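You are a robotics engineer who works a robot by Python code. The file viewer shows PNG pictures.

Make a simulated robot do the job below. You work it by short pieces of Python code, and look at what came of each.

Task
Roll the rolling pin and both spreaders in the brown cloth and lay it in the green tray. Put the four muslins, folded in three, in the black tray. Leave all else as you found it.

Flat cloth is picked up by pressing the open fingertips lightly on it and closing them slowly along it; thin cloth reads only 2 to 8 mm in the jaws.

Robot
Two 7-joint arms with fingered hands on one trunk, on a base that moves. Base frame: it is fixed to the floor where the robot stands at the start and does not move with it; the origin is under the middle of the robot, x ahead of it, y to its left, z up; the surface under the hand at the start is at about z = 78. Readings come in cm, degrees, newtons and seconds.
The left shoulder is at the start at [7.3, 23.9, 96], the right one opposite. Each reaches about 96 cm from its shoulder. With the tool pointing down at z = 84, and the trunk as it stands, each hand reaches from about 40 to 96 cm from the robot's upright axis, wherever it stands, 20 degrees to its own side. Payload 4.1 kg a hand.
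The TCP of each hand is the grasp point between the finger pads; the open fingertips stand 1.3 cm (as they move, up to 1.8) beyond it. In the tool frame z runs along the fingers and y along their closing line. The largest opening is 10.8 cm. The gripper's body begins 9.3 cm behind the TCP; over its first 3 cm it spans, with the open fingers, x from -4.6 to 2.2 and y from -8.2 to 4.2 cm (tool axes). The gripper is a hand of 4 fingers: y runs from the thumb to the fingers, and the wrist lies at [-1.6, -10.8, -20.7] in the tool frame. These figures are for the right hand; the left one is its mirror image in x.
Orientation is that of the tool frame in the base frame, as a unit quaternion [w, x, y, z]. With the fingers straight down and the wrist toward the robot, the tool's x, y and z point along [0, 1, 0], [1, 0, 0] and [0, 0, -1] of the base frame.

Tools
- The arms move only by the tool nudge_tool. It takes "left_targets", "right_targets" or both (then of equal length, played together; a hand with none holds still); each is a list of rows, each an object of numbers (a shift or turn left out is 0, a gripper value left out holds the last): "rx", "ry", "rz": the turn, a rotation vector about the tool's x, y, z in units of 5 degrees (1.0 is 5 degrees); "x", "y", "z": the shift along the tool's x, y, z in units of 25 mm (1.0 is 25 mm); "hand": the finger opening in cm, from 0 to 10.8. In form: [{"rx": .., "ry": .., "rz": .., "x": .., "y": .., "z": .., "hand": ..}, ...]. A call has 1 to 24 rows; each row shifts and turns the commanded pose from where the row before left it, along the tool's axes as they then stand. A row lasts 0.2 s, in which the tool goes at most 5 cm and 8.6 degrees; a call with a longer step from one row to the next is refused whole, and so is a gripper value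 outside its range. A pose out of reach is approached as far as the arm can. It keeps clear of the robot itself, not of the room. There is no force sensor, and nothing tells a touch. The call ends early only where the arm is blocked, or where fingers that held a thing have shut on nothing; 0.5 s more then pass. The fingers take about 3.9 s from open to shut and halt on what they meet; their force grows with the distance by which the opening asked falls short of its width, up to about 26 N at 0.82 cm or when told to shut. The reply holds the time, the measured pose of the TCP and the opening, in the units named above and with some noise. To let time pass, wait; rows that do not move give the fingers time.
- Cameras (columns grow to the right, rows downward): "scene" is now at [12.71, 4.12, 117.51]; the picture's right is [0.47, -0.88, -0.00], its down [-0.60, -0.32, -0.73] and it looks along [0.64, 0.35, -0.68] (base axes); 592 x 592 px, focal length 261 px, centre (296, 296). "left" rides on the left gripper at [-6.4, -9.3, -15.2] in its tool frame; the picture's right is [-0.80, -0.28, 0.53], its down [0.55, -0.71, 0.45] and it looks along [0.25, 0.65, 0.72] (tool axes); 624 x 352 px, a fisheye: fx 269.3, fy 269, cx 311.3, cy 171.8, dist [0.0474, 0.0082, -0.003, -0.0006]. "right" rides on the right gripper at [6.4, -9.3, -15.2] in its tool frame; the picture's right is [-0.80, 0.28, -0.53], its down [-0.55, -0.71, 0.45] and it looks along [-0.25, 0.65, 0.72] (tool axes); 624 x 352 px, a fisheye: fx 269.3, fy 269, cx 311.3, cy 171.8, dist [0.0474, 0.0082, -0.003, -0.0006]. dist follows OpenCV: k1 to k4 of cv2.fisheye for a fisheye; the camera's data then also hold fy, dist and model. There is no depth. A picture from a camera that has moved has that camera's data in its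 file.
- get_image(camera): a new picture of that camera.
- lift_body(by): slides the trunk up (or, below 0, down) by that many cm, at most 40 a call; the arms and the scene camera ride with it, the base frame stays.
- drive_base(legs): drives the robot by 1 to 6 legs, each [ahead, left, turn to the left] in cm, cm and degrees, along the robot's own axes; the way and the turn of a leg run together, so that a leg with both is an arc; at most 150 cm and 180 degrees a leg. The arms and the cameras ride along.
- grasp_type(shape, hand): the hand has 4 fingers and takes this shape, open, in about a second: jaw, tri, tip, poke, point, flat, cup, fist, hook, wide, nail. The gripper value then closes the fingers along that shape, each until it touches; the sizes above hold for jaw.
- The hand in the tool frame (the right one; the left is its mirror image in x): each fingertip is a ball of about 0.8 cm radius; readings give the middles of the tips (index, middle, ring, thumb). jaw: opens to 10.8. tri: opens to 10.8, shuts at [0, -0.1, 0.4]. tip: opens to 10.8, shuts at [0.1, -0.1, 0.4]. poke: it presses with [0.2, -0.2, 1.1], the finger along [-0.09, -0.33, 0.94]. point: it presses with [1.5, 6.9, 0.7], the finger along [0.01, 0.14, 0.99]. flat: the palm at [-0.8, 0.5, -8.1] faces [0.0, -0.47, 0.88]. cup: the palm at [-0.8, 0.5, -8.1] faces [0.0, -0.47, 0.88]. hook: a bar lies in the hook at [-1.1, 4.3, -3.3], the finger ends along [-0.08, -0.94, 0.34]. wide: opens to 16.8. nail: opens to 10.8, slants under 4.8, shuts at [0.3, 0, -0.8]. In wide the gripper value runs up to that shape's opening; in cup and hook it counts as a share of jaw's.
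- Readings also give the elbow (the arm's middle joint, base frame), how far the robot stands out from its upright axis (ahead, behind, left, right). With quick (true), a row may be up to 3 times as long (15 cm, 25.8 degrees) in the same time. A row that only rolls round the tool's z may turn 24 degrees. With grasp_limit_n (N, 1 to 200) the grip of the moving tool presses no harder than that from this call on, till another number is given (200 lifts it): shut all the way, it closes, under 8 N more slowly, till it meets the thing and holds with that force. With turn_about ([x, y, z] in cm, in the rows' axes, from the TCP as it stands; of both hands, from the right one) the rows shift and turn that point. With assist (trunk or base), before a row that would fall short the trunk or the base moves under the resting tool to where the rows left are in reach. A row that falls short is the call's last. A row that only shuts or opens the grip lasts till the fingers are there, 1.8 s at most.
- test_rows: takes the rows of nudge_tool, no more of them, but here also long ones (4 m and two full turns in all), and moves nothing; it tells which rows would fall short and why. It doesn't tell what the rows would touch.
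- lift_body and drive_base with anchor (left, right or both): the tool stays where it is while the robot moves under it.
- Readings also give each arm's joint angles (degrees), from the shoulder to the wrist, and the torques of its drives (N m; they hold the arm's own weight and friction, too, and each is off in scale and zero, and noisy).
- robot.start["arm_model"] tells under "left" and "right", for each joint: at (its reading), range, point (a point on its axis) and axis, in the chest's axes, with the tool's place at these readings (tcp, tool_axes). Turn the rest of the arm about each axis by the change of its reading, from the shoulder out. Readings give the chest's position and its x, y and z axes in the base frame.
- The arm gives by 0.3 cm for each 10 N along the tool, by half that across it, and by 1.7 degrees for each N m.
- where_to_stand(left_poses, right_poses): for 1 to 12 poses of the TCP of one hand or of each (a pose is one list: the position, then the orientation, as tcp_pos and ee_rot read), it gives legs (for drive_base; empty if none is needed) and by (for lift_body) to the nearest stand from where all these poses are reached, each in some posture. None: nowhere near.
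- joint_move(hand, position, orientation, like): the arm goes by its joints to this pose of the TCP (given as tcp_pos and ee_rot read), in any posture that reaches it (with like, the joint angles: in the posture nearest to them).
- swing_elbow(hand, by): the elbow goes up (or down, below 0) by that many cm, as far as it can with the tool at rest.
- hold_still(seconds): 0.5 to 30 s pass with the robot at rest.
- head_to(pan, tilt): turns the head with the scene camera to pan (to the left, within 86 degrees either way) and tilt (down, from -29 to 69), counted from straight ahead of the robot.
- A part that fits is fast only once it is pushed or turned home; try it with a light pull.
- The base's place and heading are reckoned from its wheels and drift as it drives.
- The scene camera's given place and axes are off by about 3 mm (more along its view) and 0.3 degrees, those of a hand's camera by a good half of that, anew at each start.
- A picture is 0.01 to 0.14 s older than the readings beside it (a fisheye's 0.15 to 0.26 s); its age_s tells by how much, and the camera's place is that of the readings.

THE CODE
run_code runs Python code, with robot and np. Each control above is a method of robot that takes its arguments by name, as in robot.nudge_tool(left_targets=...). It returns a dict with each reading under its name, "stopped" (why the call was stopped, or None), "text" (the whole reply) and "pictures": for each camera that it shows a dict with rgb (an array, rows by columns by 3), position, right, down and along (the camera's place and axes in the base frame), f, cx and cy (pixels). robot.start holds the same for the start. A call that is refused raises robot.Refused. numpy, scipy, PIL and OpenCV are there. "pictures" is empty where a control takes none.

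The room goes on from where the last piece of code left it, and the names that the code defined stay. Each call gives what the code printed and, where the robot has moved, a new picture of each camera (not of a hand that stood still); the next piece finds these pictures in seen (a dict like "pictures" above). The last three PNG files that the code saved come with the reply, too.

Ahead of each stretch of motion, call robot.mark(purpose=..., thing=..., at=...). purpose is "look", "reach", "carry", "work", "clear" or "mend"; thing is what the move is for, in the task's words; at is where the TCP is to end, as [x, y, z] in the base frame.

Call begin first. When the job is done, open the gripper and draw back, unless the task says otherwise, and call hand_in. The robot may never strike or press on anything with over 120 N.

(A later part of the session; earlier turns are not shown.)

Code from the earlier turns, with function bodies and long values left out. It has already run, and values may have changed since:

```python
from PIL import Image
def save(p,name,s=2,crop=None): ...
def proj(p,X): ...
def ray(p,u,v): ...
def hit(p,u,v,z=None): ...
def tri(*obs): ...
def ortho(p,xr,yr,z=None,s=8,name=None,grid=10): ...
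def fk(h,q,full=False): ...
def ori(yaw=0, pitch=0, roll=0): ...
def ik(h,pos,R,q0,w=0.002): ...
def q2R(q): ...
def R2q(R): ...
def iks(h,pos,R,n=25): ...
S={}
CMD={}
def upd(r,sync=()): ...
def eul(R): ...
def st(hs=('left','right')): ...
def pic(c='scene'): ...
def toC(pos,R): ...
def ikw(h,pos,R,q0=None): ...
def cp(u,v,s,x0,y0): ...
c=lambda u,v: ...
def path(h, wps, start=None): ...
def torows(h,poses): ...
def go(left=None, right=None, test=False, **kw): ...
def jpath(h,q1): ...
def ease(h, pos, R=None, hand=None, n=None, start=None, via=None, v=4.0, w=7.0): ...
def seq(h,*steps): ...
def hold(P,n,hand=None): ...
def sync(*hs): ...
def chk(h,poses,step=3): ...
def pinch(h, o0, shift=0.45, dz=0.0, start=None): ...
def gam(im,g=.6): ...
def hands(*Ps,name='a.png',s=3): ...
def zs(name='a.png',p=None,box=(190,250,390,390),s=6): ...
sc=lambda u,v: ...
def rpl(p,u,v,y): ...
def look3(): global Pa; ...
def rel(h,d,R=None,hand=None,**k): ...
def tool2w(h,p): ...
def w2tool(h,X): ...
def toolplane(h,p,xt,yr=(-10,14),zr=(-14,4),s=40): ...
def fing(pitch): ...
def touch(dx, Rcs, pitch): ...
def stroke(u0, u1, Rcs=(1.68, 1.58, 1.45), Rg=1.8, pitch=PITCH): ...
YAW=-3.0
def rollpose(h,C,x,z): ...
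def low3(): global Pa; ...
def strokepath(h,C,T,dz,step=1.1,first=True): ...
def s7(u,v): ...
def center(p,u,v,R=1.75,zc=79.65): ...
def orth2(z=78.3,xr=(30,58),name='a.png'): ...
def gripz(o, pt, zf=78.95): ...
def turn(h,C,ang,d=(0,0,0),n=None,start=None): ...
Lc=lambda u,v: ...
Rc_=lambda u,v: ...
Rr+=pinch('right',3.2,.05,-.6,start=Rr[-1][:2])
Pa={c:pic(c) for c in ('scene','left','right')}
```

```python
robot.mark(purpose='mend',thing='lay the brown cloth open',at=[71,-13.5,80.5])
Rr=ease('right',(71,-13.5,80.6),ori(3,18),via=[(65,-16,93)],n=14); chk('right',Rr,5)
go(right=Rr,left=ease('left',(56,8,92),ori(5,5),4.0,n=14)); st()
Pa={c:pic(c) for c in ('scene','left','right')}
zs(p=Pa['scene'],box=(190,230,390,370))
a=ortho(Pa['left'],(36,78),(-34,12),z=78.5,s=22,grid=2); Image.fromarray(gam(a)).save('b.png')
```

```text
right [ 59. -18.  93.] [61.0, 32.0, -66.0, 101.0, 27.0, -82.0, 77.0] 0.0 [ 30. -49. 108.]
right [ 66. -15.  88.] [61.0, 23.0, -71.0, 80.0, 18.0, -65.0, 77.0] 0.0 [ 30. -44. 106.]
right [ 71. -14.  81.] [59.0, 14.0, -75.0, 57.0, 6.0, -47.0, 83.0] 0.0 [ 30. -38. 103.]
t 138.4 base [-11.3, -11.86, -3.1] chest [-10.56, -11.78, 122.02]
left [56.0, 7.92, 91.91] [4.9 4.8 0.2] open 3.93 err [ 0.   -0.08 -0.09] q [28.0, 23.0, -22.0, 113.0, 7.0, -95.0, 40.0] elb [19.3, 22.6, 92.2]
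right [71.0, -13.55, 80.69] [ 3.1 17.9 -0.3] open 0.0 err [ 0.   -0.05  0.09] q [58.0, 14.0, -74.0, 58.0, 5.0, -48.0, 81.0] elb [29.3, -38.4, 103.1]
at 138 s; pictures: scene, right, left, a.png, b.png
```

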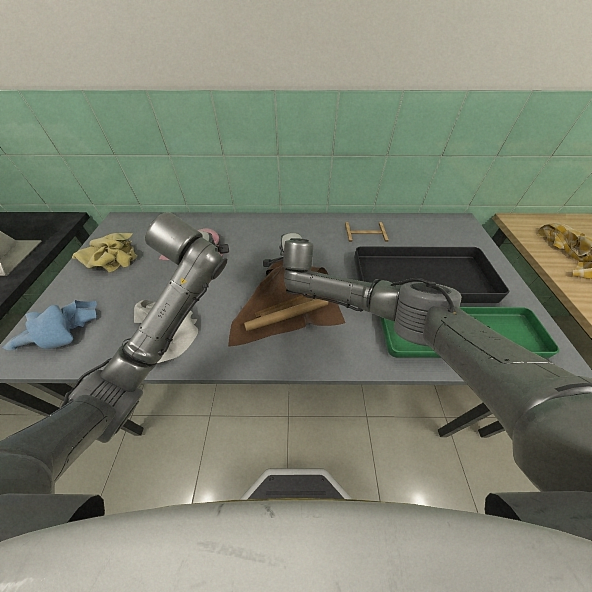

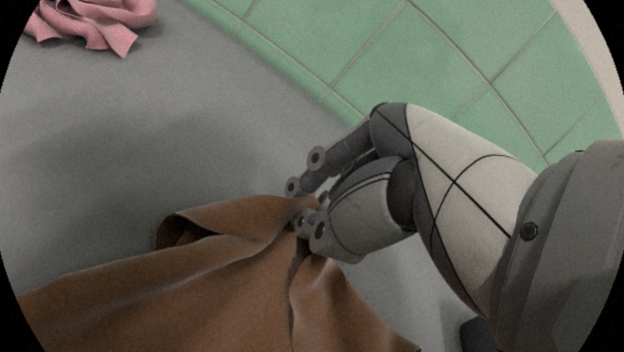

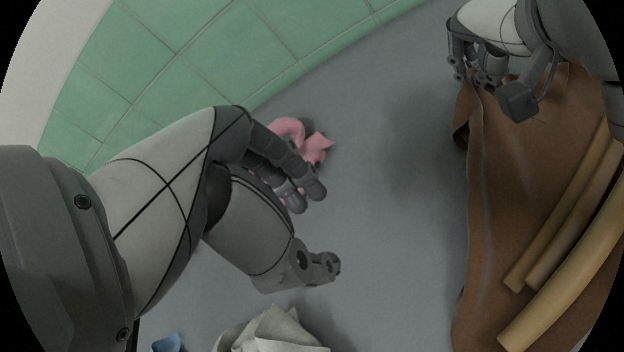

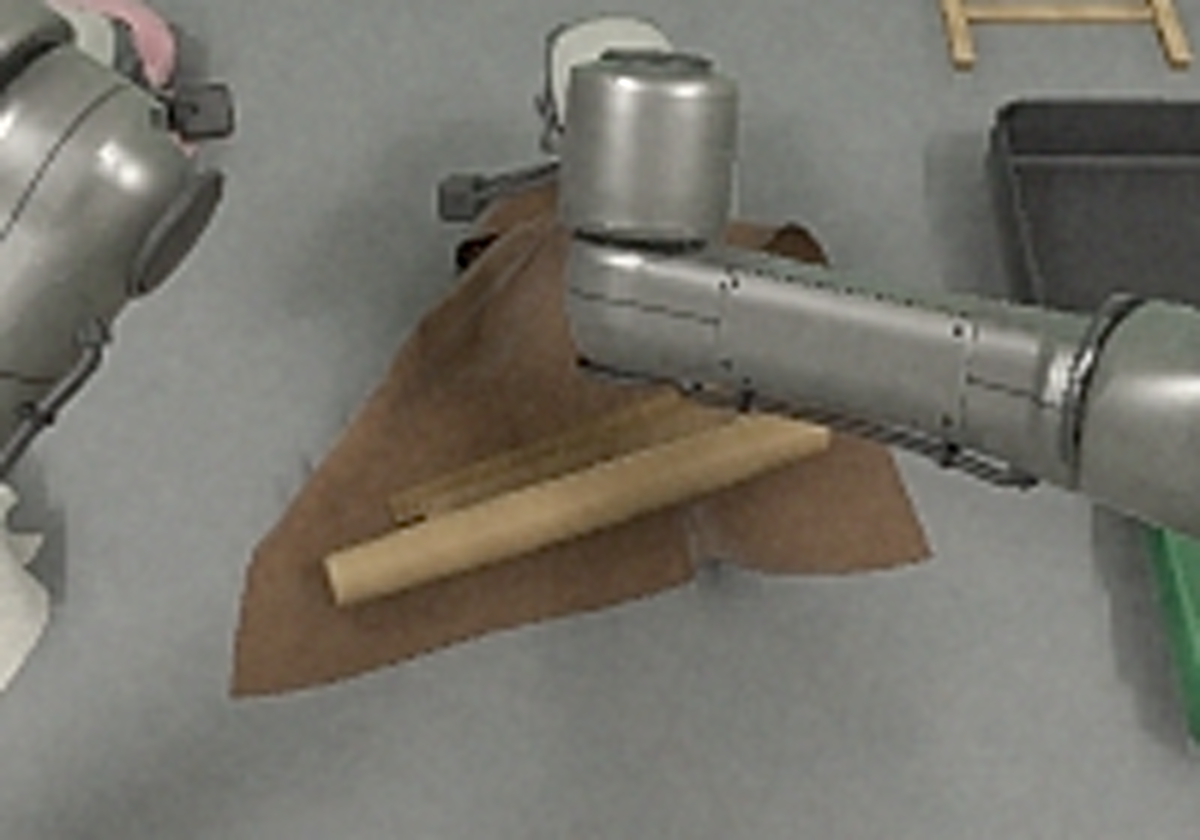

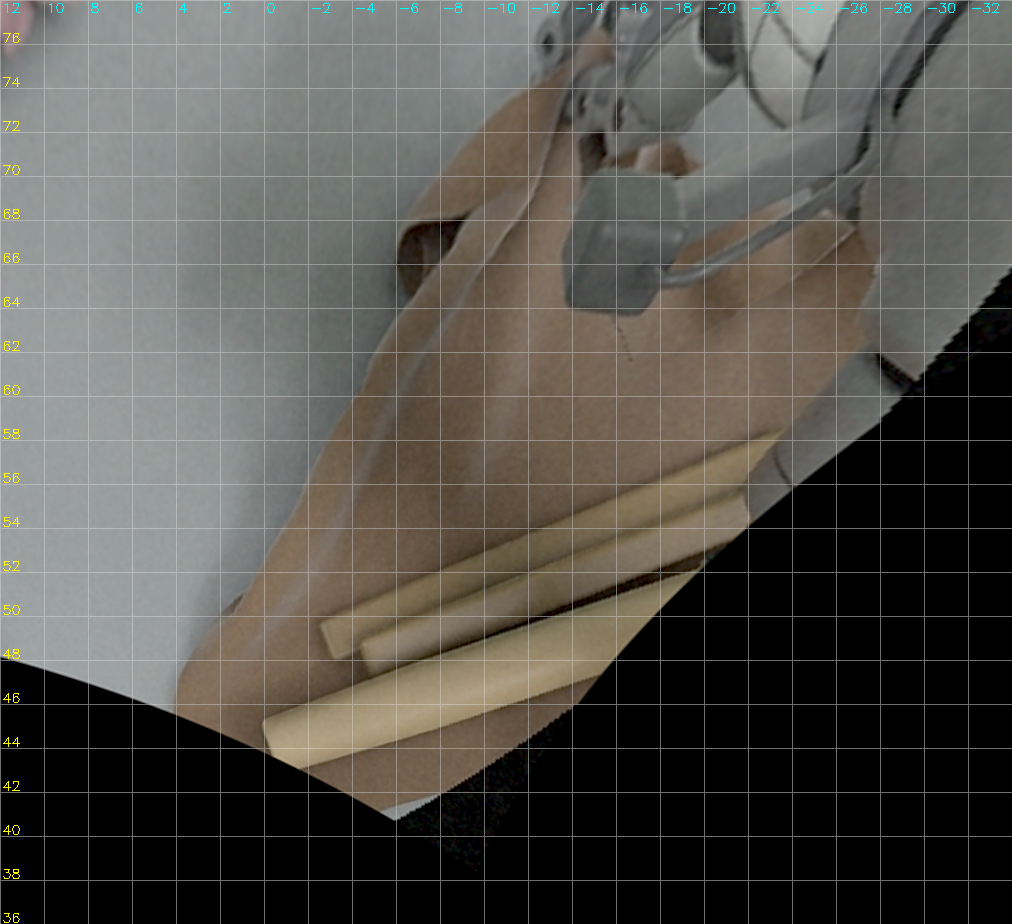

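```python
robot.mark(purpose='mend',thing='far left corner of the brown cloth',at=[68,2,88])
go(right=ease('right',(64,-21,91),ori(0,10),via=[(69,-16,88)],n=8),left=ease('left',(70,4,88),ori(5,5),4.0,n=8)); st()
Pa={c:pic(c) for c in ('scene','left','right')}
zs(p=Pa['scene'],box=(190,220,390,360))
a=ortho(Pa['left'],(46,80),(-30,12),z=78.3,s=26,grid=2); Image.fromarray(gam(a)).save('b.png')
```

```text
t 140.7 base [-11.3, -11.86, -3.1] chest [-10.51, -11.83, 121.96]
left [69.97, 3.94, 87.94] [5.  4.8 0.2] open 3.93 err [-0.03 -0.06 -0.06] q [43.0, 18.0, -25.0, 78.0, 8.0, -76.0, 40.0] elb [27.1, 16.7, 97.4]
right [64.01, -21.13, 91.11] [ 0.  10.   0.1] open 0.0 err [ 0.01 -0.13  0.11] q [60.0, 33.0, -68.0, 93.0, 22.0, -71.0, 76.0] elb [29.0, -50.1, 108.2]
at 141 s; pictures: scene, right, left, a.png, b.png
```

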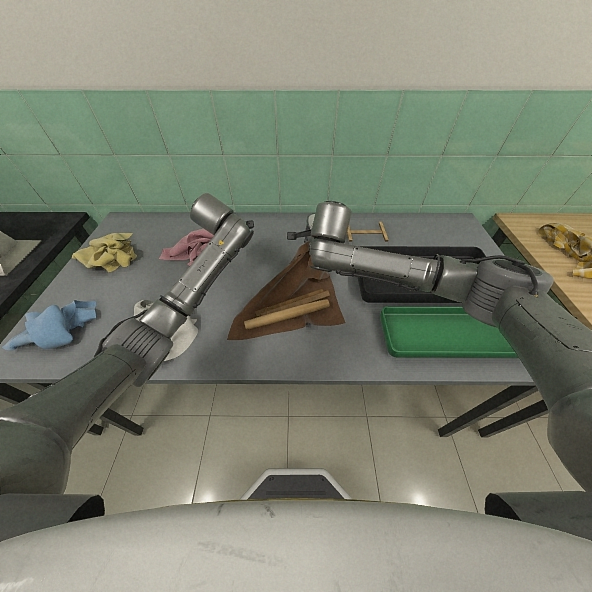

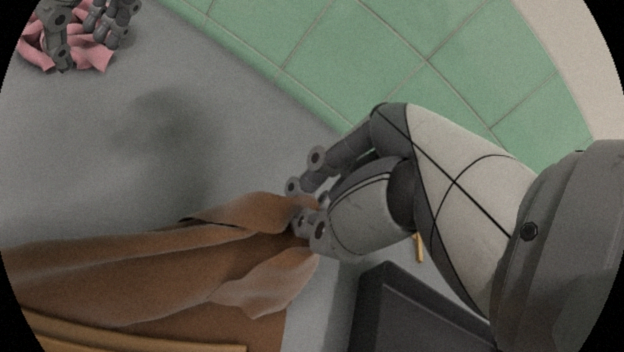

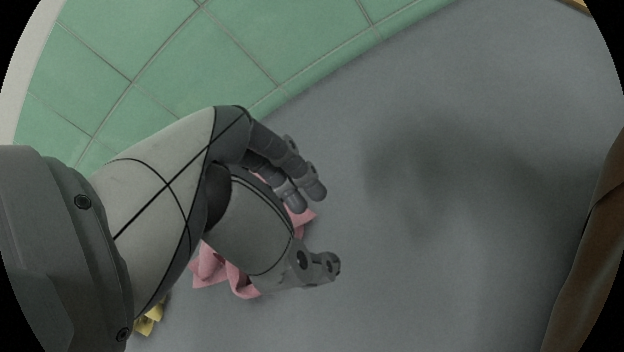

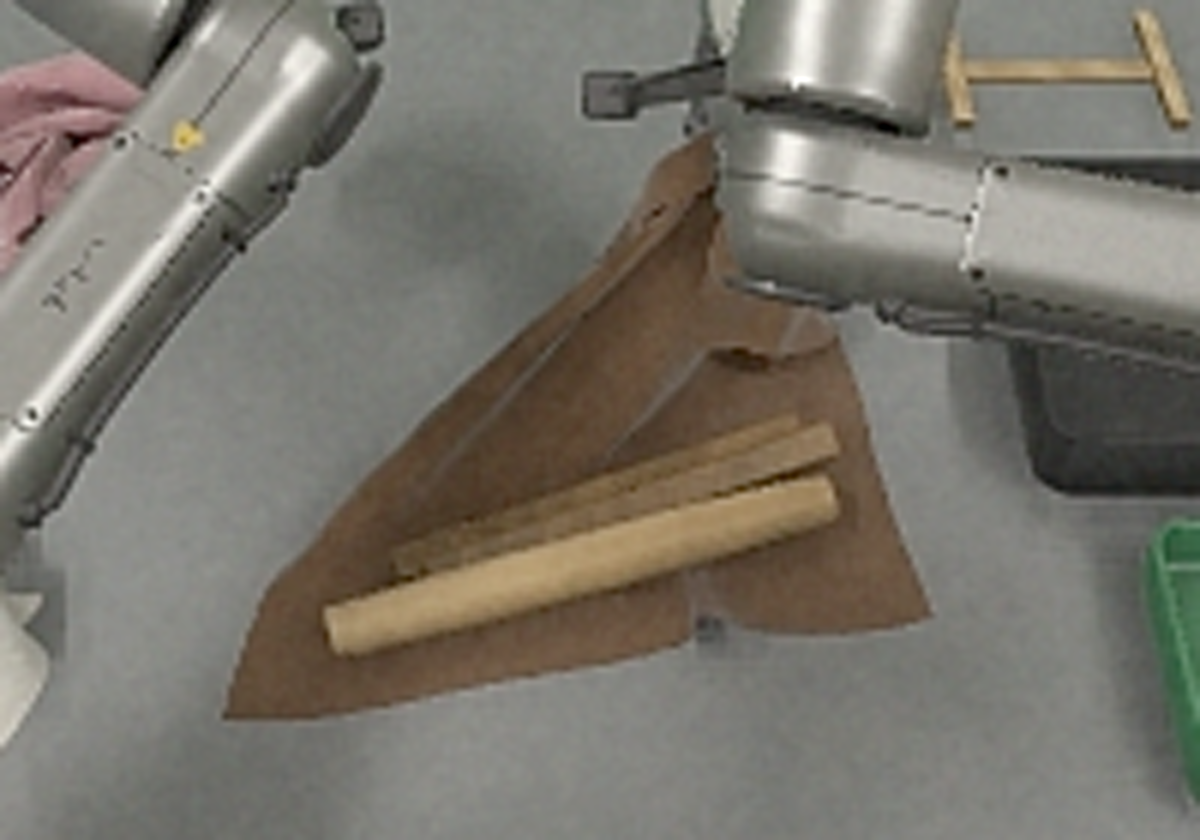

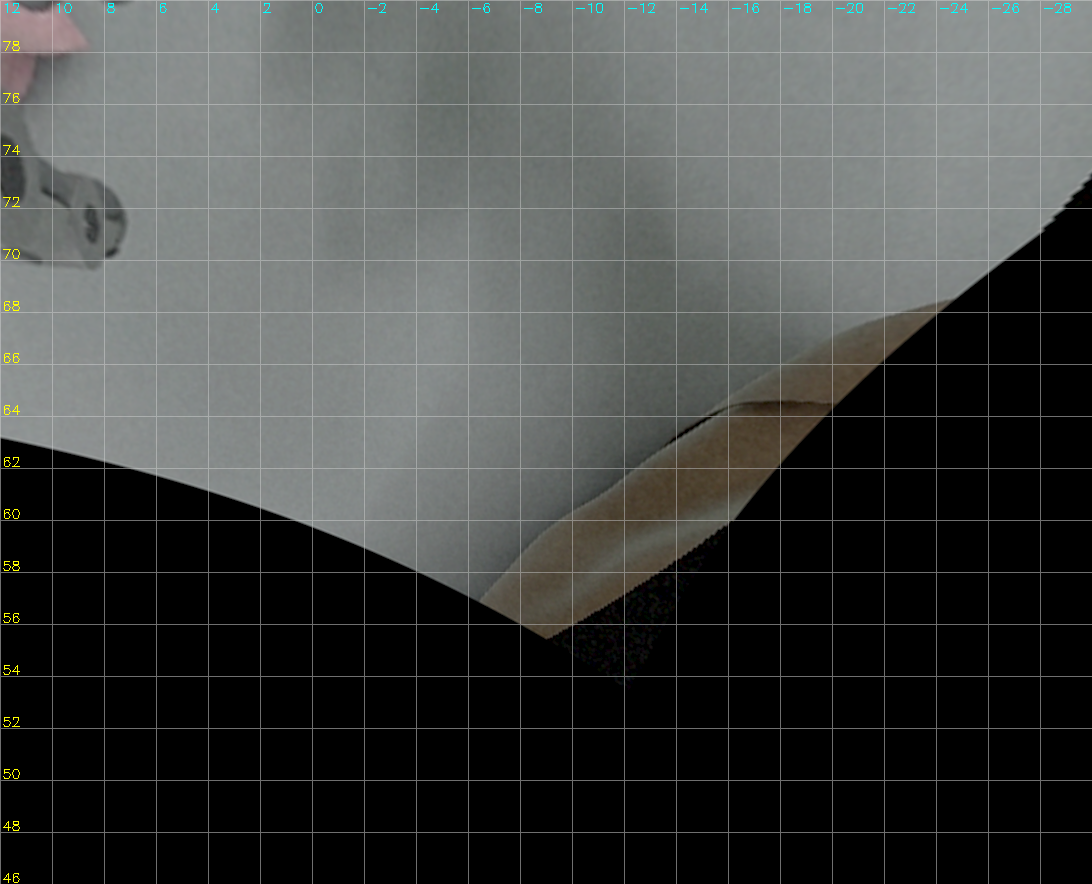

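```python
L=ease('left',(64.5,-5,82.5),ori(-100,35),4.0,n=16); chk('left',L,5)
go(left=L); st(['left'])
Pa={c:pic(c) for c in ('scene','left','right')}
save(gam(Pa['left']['rgb'],.5),'a.png',3,(224,0,624,352))
```

```text
left [70.  4. 88.] [42.0, 18.0, -24.0, 79.0, 10.0, -73.0, 38.0] 0.0 [27. 17. 97.]
left [68.  1. 86.] [37.0, 25.0, -22.0, 83.0, 44.0, -55.0, 1.0] 0.0 [25. 22. 96.]
left [66. -2. 84.] [43.0, 20.0, -8.0, 62.0, 81.0, -69.0, -57.0] 0.0 [28. 19. 99.]
left [64. -5. 82.] [62.0, 16.0, -4.0, 21.0, 90.0, -89.0, -101.0] 2.44 [ 35.  13. 108.]
t 144.4 base [-11.3, -11.86, -3.1] chest [-10.46, -11.83, 121.95]
left [65.6, -3.88, 83.06] [-86.2  31.9  -3.4] open 3.95 err [1.1  1.12 0.56] q [60.0, 18.0, -7.0, 24.0, 94.0, -82.0, -90.0] elb [34.0, 14.6, 107.6]
at 144 s; pictures: scene, left, a.png
```

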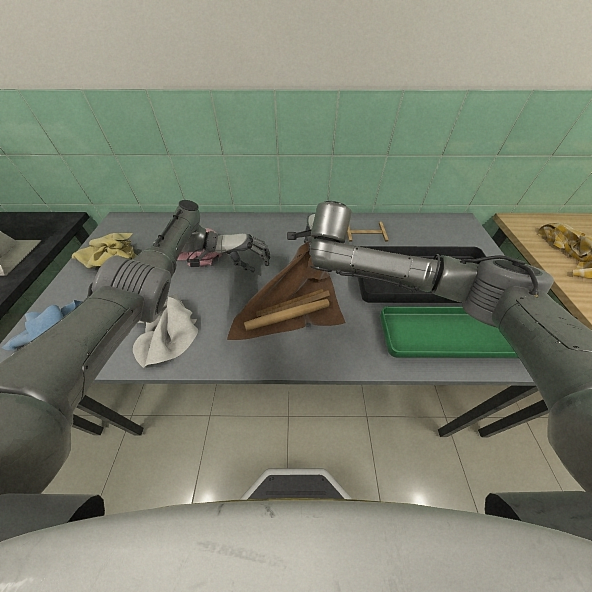

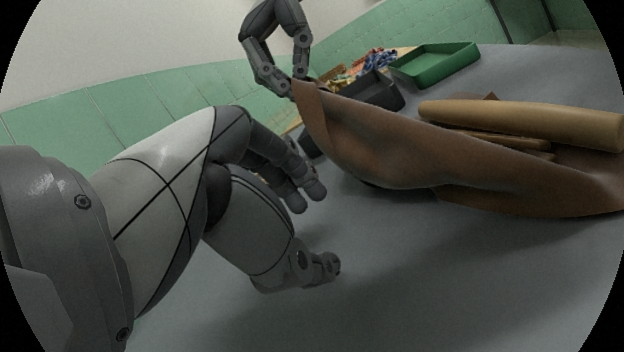

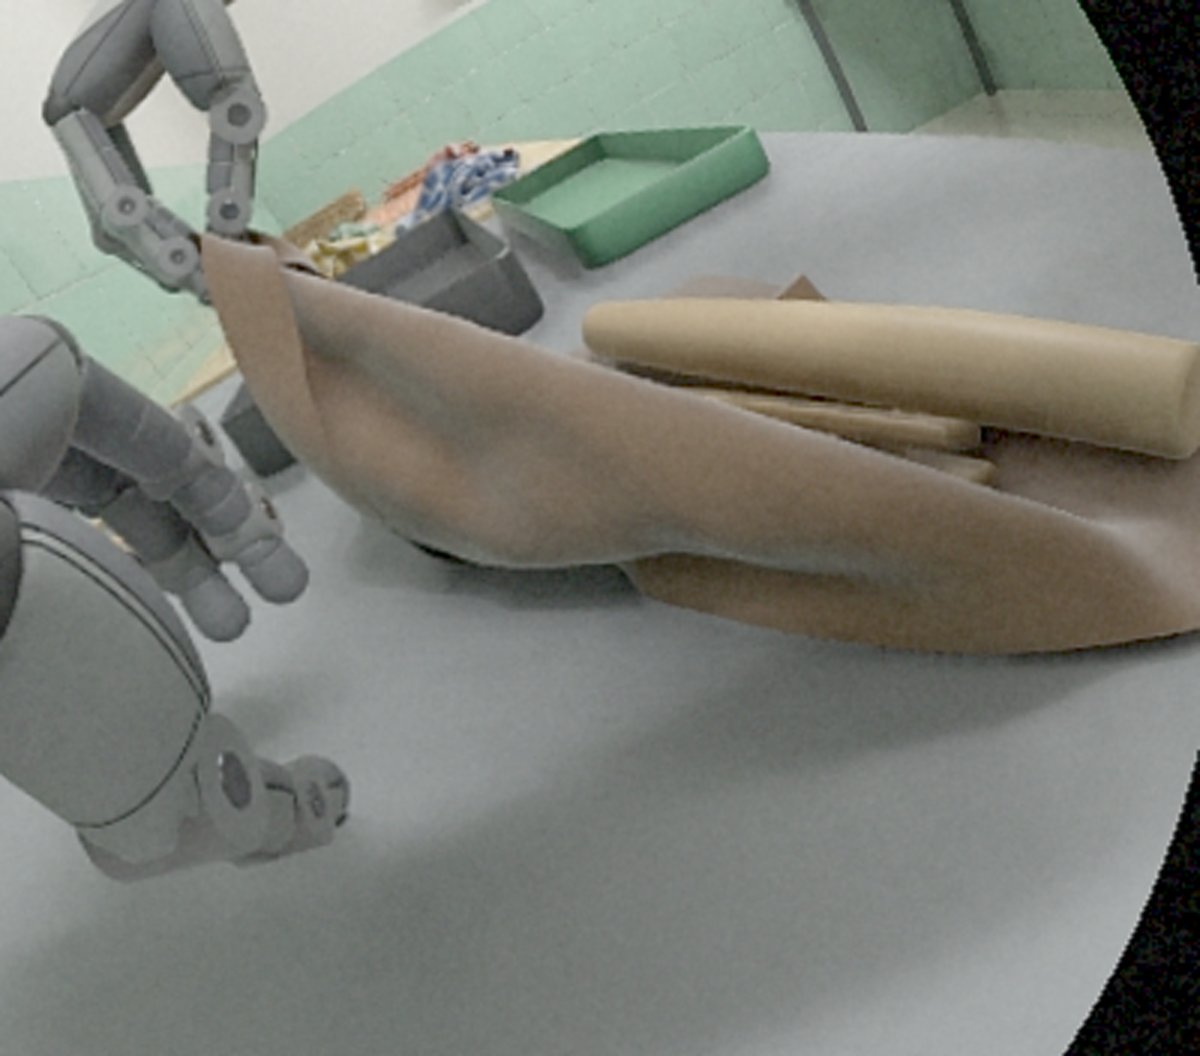

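```python
print([l for l in robot.test_rows(left_targets=[{}])['text'].split('\n')])
upd(dict(S),('left',))
go(right=ease('right',(62,-16,98),ori(0,10),n=7),left=ease('left',(62,1,85),ori(-70,25),4.0,n=7)); st()
Pa={c:pic(c) for c in ('scene','left','right')}
save(gam(Pa['left']['rgb'],.5),'a.png',3,(224,0,624,352)); zs('b.png',p=Pa['scene'],box=(190,220,390,360))
```

```text
['every row is in reach', 'left fingertips at the last pose, as now bent (base frame): [[64.5, -6.5, 84.3], [66.4, -6.3, 84.3], [68.2, -6.0, 84.5], [65.1, -1.5, 81.4]]']
t 146.3 base [-11.3, -11.86, -3.1] chest [-10.52, -11.76, 121.92]
left [61.6, 1.0, 85.17] [-69.9  25.   -0.2] open 3.95 err [-0.4   0.    0.17] q [34.0, 29.0, -14.0, 82.0, 82.0, -66.0, -51.0] elb [22.8, 25.6, 96.2]
right [61.98, -16.11, 98.04] [-0.   9.9  0. ] open 0.0 err [-0.02 -0.11  0.04] q [66.0, 30.0, -66.0, 99.0, 26.0, -81.0, 77.0] elb [31.3, -47.4, 111.29]
at 147 s; pictures: scene, right, left, a.png, b.png
```

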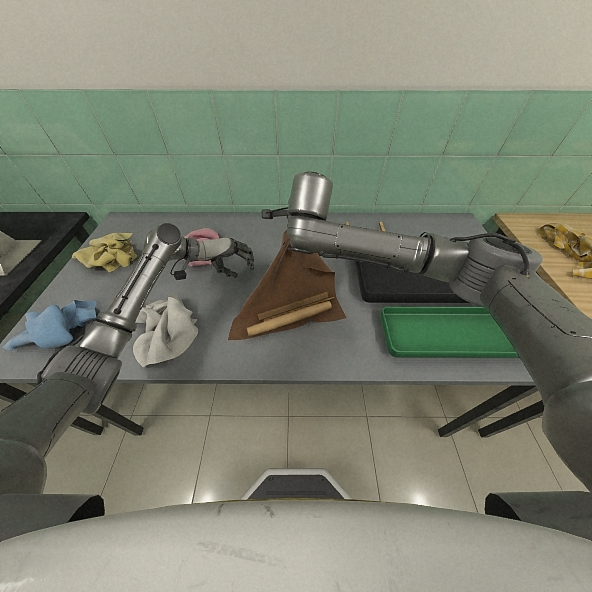

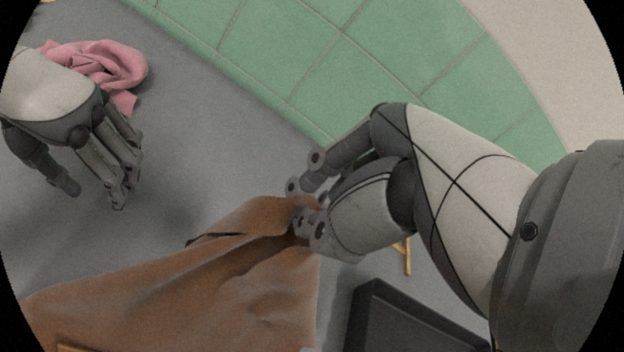

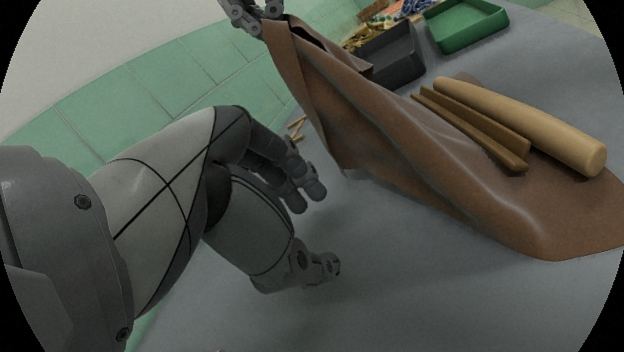

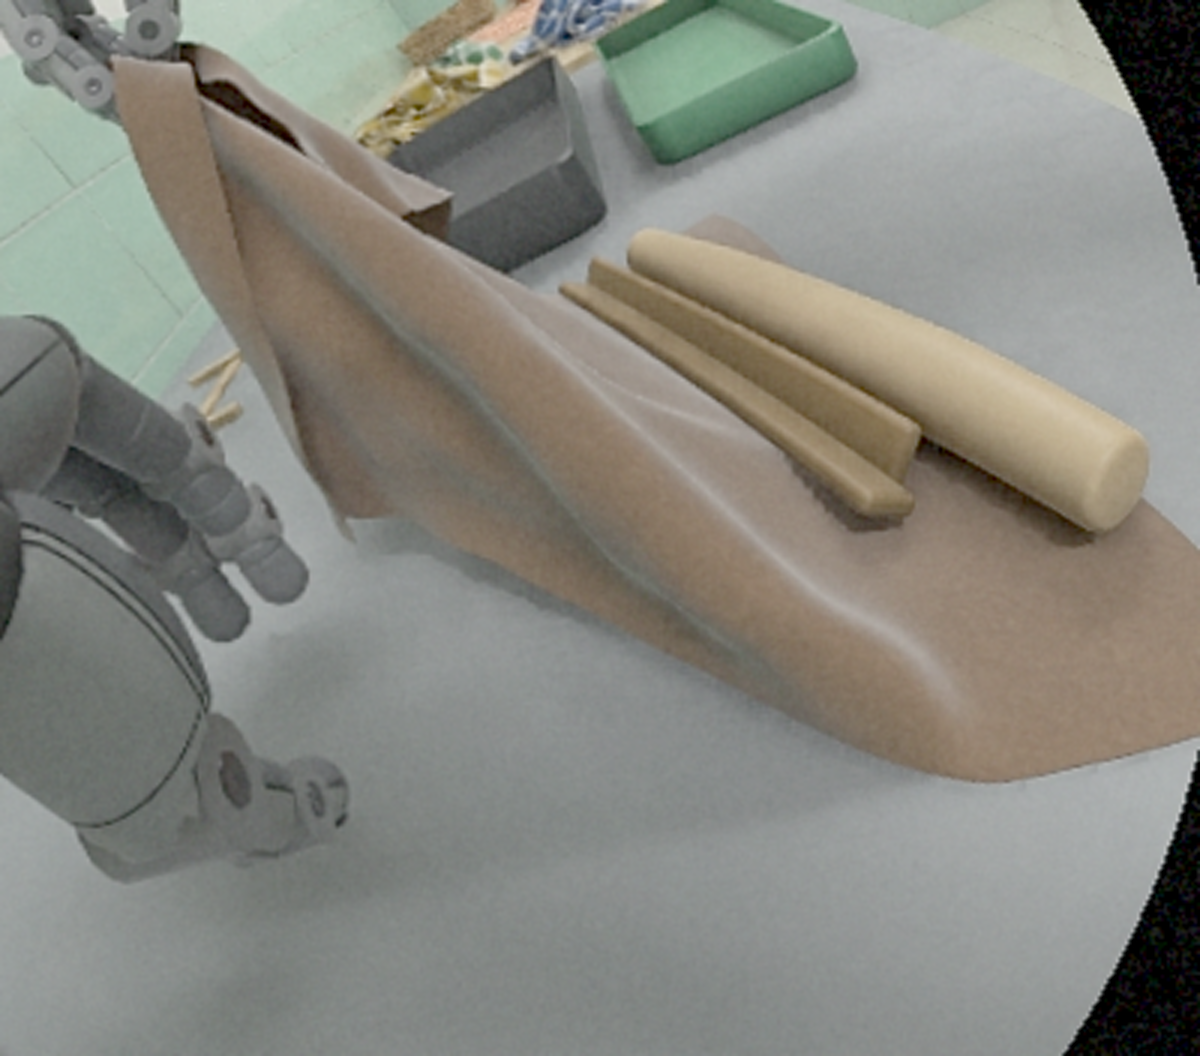

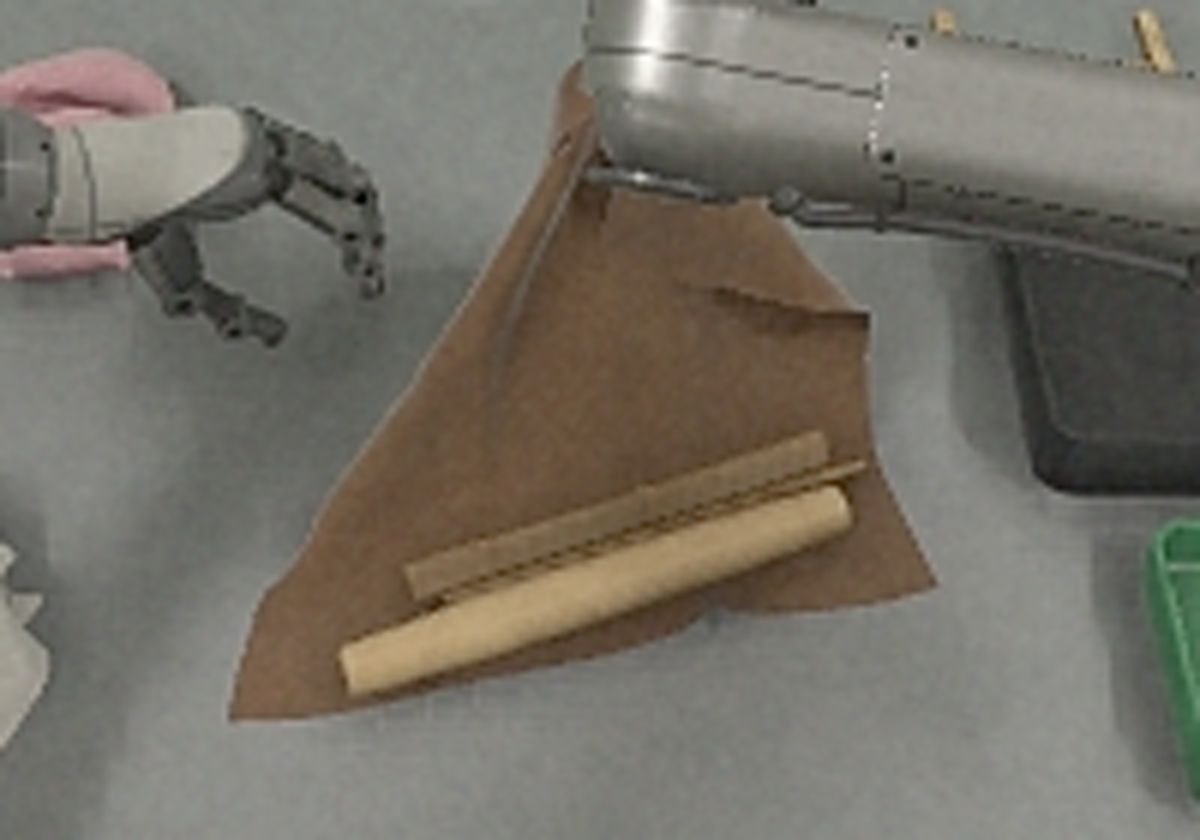

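```python
PL1=Pa['left']; c1=cp(350,536,3,224,0)
print([hit(PL1,*c1,z).round(1) for z in (78,79,80,81)])
sync('left')
L=ease('left',(60.5,-4,82.5),ori(-25,0,-45),5.0,n=11); chk('left',L,5)
go(left=L); st(['left'])
Pa={c:pic(c) for c in ('scene','left','right')}
save(gam(Pa['left']['rgb'],.5),'a.png',3,(224,0,624,352))
```

```text
[array([ 67.9, -15.9,  78. ]), array([ 66.9, -14.2,  79. ]), array([ 65.9, -12.6,  80. ]), array([ 64.9, -10.9,  81. ])]
left [61.  1. 85.] [34.0, 28.0, -14.0, 81.0, 82.0, -65.0, -48.0] 0.0 [23. 25. 96.]
left [61. -2. 84.] [35.0, 25.0, -14.0, 78.0, 76.0, -65.0, -18.0] 0.0 [23. 23. 95.]
left [60. -4. 82.] [35.0, 21.0, -13.0, 76.0, 70.0, -66.0, 8.0] 0.0 [24. 21. 95.]
t 150.5 base [-11.29, -11.86, -3.1] chest [-10.52, -11.8, 121.92]
left [60.62, -3.93, 82.37] [-25.1   0.1 -44.8] open 4.77 err [ 0.12  0.07 -0.13] q [35.0, 22.0, -15.0, 77.0, 71.0, -66.0, 8.0] elb [23.2, 21.3, 94.8]
at 151 s; pictures: scene, left, a.png
```

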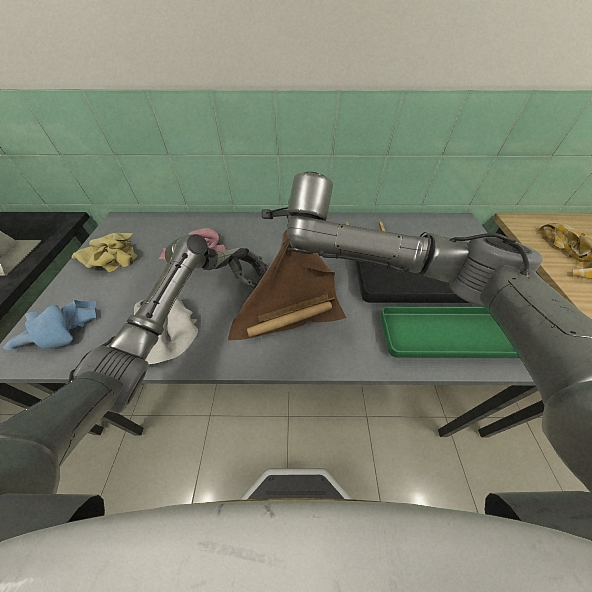

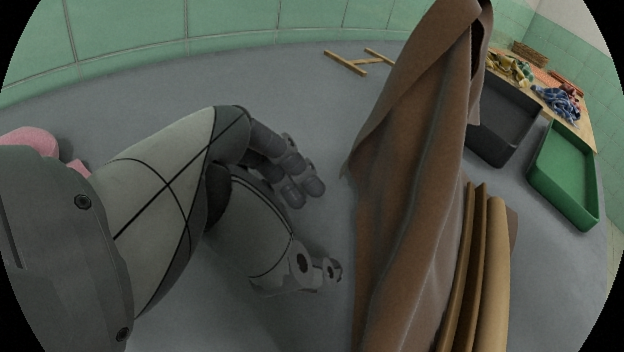

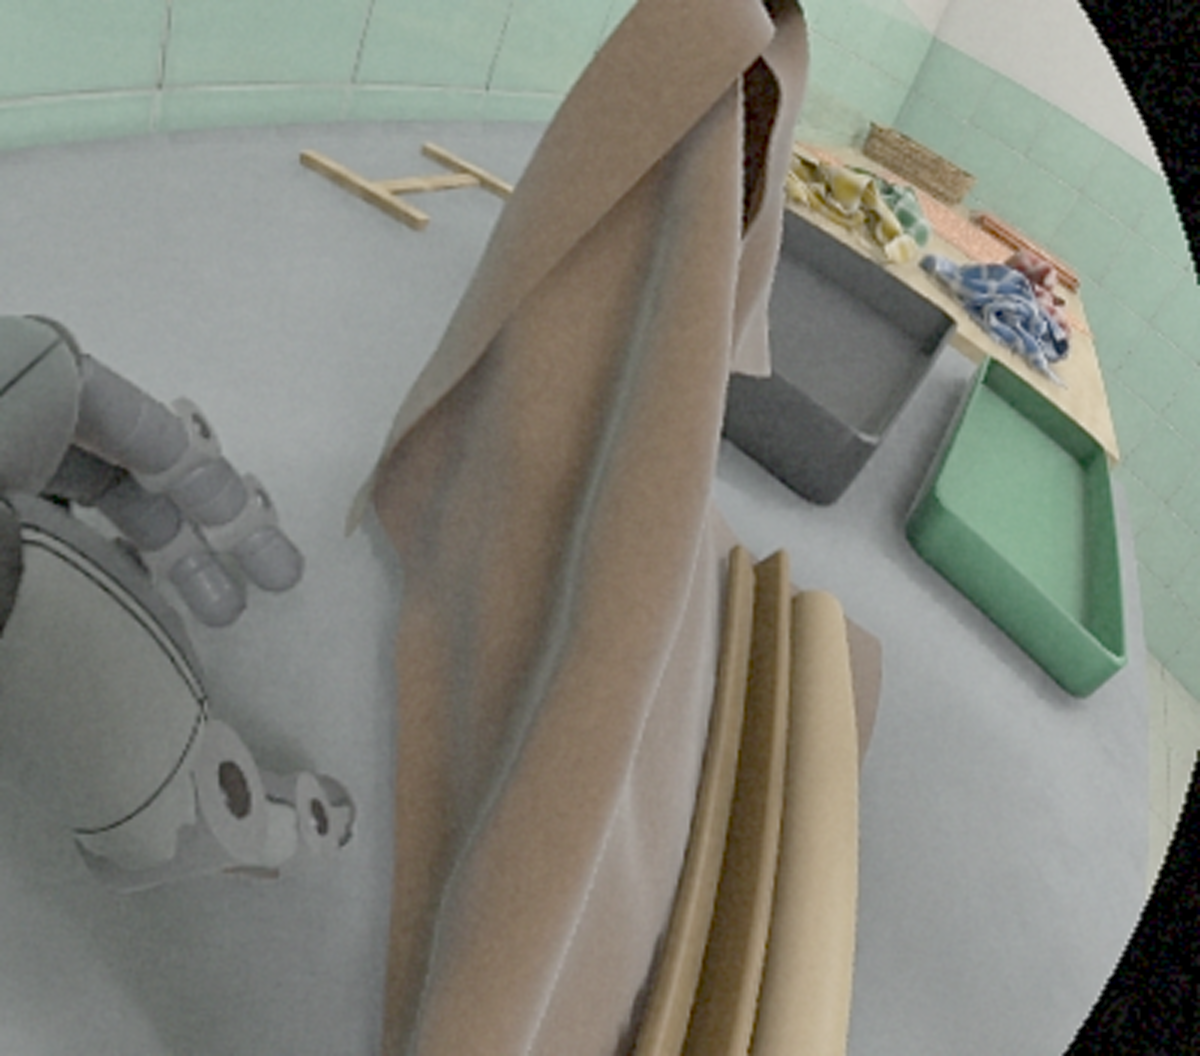

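```python
l3=lambda u,v:cp(u,v,3,224,0)
print('corner',tri((PL1,*l3(352,540)),(Pa['left'],*l3(347,535))))
print('kink',tri((PL1,*l3(345,517)),(Pa['left'],*l3(372,490))))
print('edge up',tri((PL1,*l3(298,440)),(Pa['left'],*l3(402,435))))
print('side',tri((PL1,*l3(400,517)),(Pa['left'],*l3(400,560))))
```

```text
corner (array([63.57, -9.22, 81.92]), [0.26, 0.26])
kink (array([ 64.88, -12.02,  81.32]), [0.26, 0.26])
edge up (array([62.71, -8.85, 86.39]), [0.14, 0.14])
side (array([ 62.31, -10.68,  81.12]), [0.2, 0.2])
at 151 s; pictures: none, as the robot has not moved
```

```python
robot.mark(purpose='mend',thing='far left corner of the brown cloth',at=[63.3,-11,82.8])
L=ease('left',(63.3,-11,82.8),ori(-20,0,-45),5.5,via=[(65.3,-6,84)],n=6); chk('left',L,6)
go(left=L); Pb={'left':pic('left'),'right':pic('right')}
go(left=hold([(CMD['left'][0],CMD['left'][1],0)],1,0)); st(['left']); print(S['left_fingertips'])
save(np.hstack([gam(Pb['left']['rgb'][60:330,220:440],.5),gam(pic('left')['rgb'][60:330,220:440],.5)]),'a.png',3)
```

```text
left [ 63. -11.  83.] [39.0, 15.0, -17.0, 72.0, 62.0, -59.0, 16.0] 0.0 [25. 16. 95.]
t 156.7 base [-11.3, -11.86, -3.1] chest [-10.51, -11.83, 121.92]
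left [63.35, -10.88, 82.71] [-20.4   0.2 -45. ] open 0.0 err [ 0.05  0.12 -0.09] q [39.0, 16.0, -18.0, 73.0, 62.0, -59.0, 16.0] elb [25.0, 16.5, 95.1]
[[-0.89, 0.34, 0.41], [0.69, 0.07, 0.51], [2.71, 0.05, 0.1], [-0.08, -0.73, 0.41]]
at 157 s; pictures: scene, left, a.png
```

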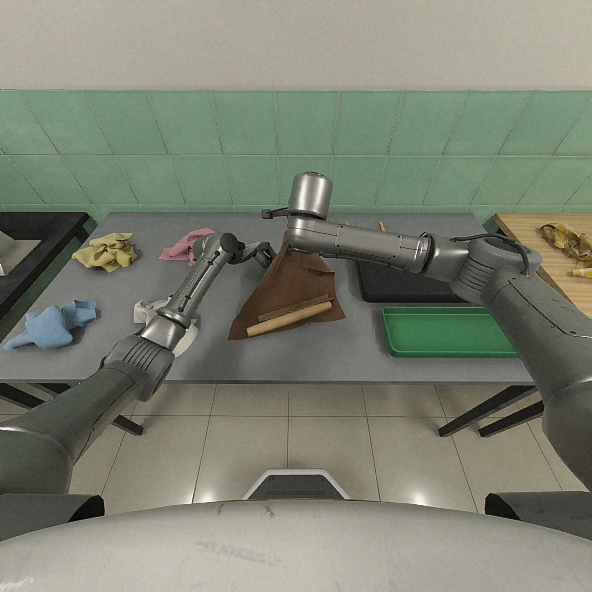

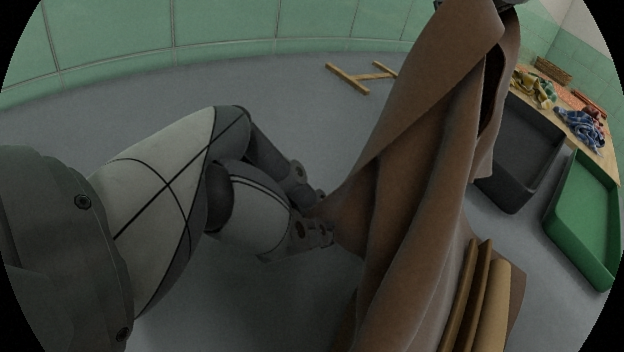

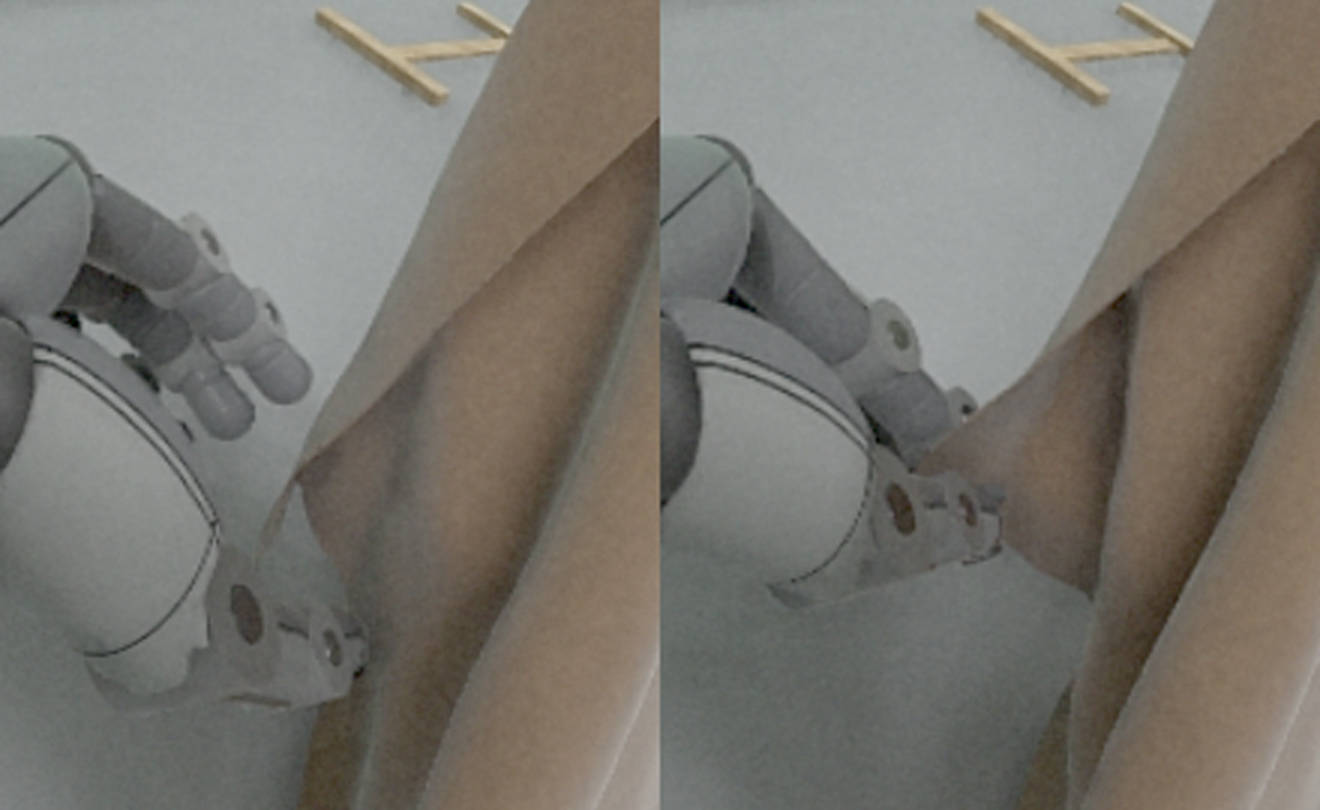

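```python
robot.mark(purpose='mend',thing='lay the brown cloth flat',at=[72.3,5,81.2])
L=ease('left',(72.3,4.6,81.2),ori(-5,15,-20),via=[(68,-2,86)],n=12); Rr=ease('right',(72.0,-12.0,80.8),ori(5,18,10),via=[(68,-14,92)],n=12)
chk('left',L,6); chk('right',Rr,6)
print([round(float(np.linalg.norm(a[0]-b[0])),1) for a,b in zip(L,Rr)])
go(left=L,right=Rr); st()
Pa={c:pic(c) for c in ('scene','left','right')}
zs('b.png',p=Pa['scene'],box=(190,220,390,360))
```

```text
left [68. -3. 84.] [37.0, 19.0, -17.0, 77.0, 44.0, -56.0, 23.0] 0.0 [24. 19. 95.]
left [72.  5. 81.] [35.0, 17.0, -16.0, 70.0, 24.0, -45.0, 27.0] 0.0 [24. 18. 94.]
right [ 68. -14.  90.] [62.0, 23.0, -69.0, 79.0, 18.0, -60.0, 78.0] 0.0 [ 31. -44. 107.]
right [ 72. -12.  81.] [58.0, 13.0, -70.0, 54.0, 7.0, -37.0, 83.0] 0.0 [ 29. -38. 103.]
[15.4, 14.1, 13.2, 12.6, 12.3, 12.4, 12.8, 13.5, 14.3, 15.2, 16.1, 16.6]
t 159.6 base [-11.3, -11.86, -3.1] chest [-10.5, -11.77, 121.95]
left [72.3, 4.71, 81.18] [ -5.4  15.1 -19.8] open 0.0 err [ 0.    0.11 -0.02] q [35.0, 19.0, -18.0, 72.0, 25.0, -44.0, 29.0] elb [23.3, 19.0, 94.1]
right [72.01, -12.15, 80.92] [ 5.2 17.9 10. ] open 0.0 err [ 0.01 -0.15  0.12] q [57.0, 14.0, -70.0, 56.0, 7.0, -38.0, 83.0] elb [29.0, -38.7, 102.7]
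at 160 s; pictures: scene, right, left, b.png
```

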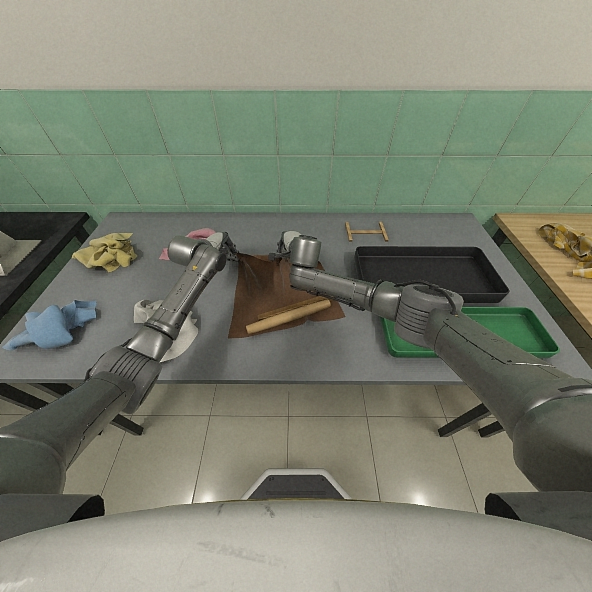

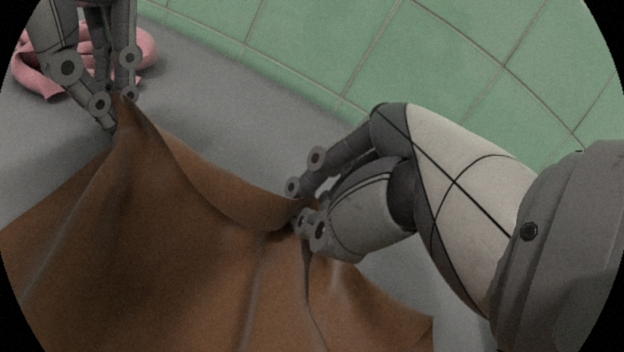

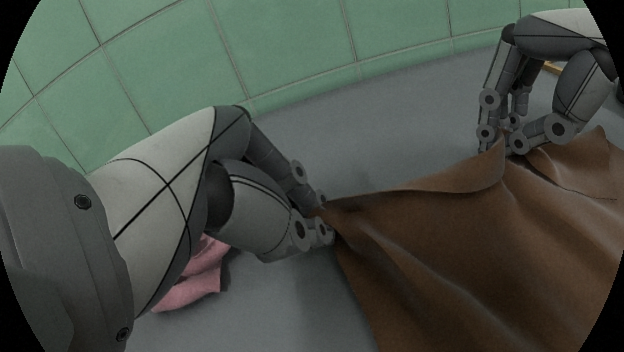

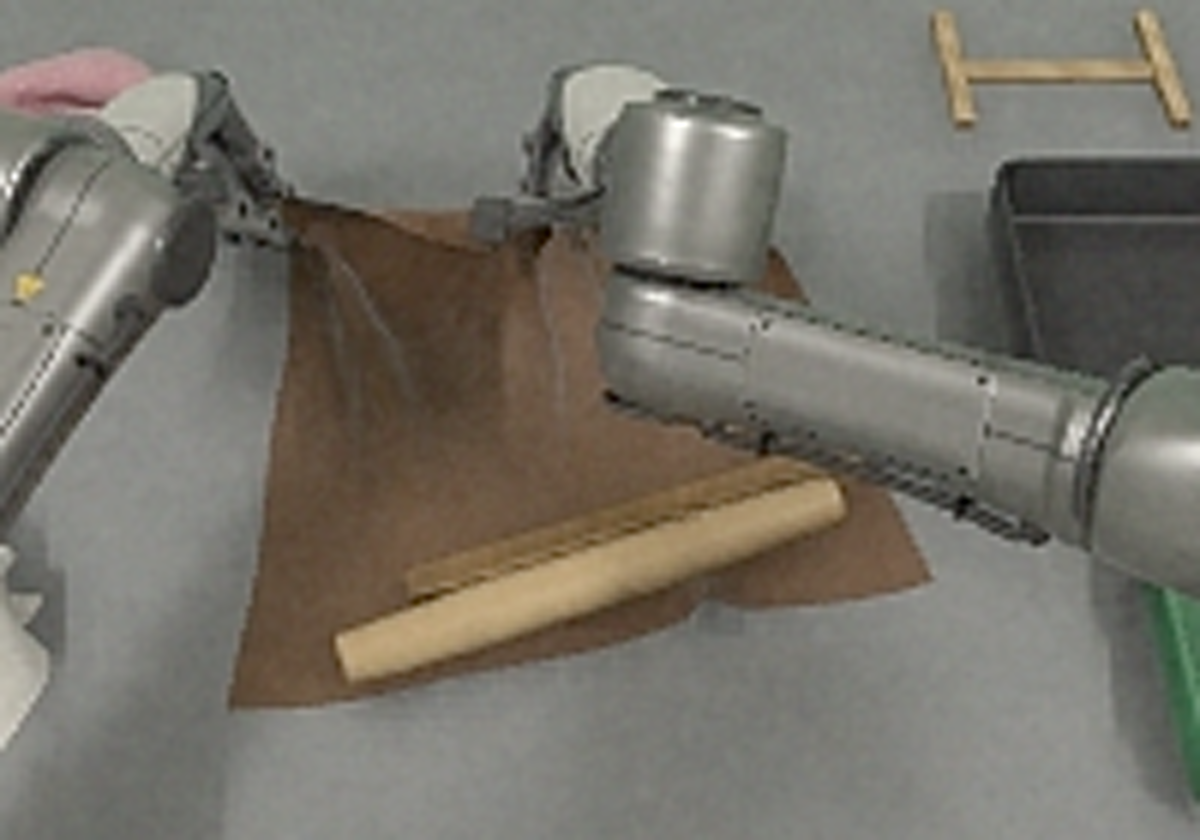

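```python
st()
look3()
```

```text
t 159.6 base [-11.3, -11.86, -3.1] chest [-10.5, -11.77, 121.95]
left [72.3, 4.71, 81.18] [ -5.4  15.1 -19.8] open 0.0 err [ 0.    0.11 -0.02] q [35.0, 19.0, -18.0, 72.0, 25.0, -44.0, 29.0] elb [23.3, 19.0, 94.1]
right [72.01, -12.15, 80.92] [ 5.2 17.9 10. ] open 0.0 err [ 0.01 -0.15  0.12] q [57.0, 14.0, -70.0, 56.0, 7.0, -38.0, 83.0] elb [29.0, -38.7, 102.7]
at 160 s; pictures: a.png, b.png, c.png
```

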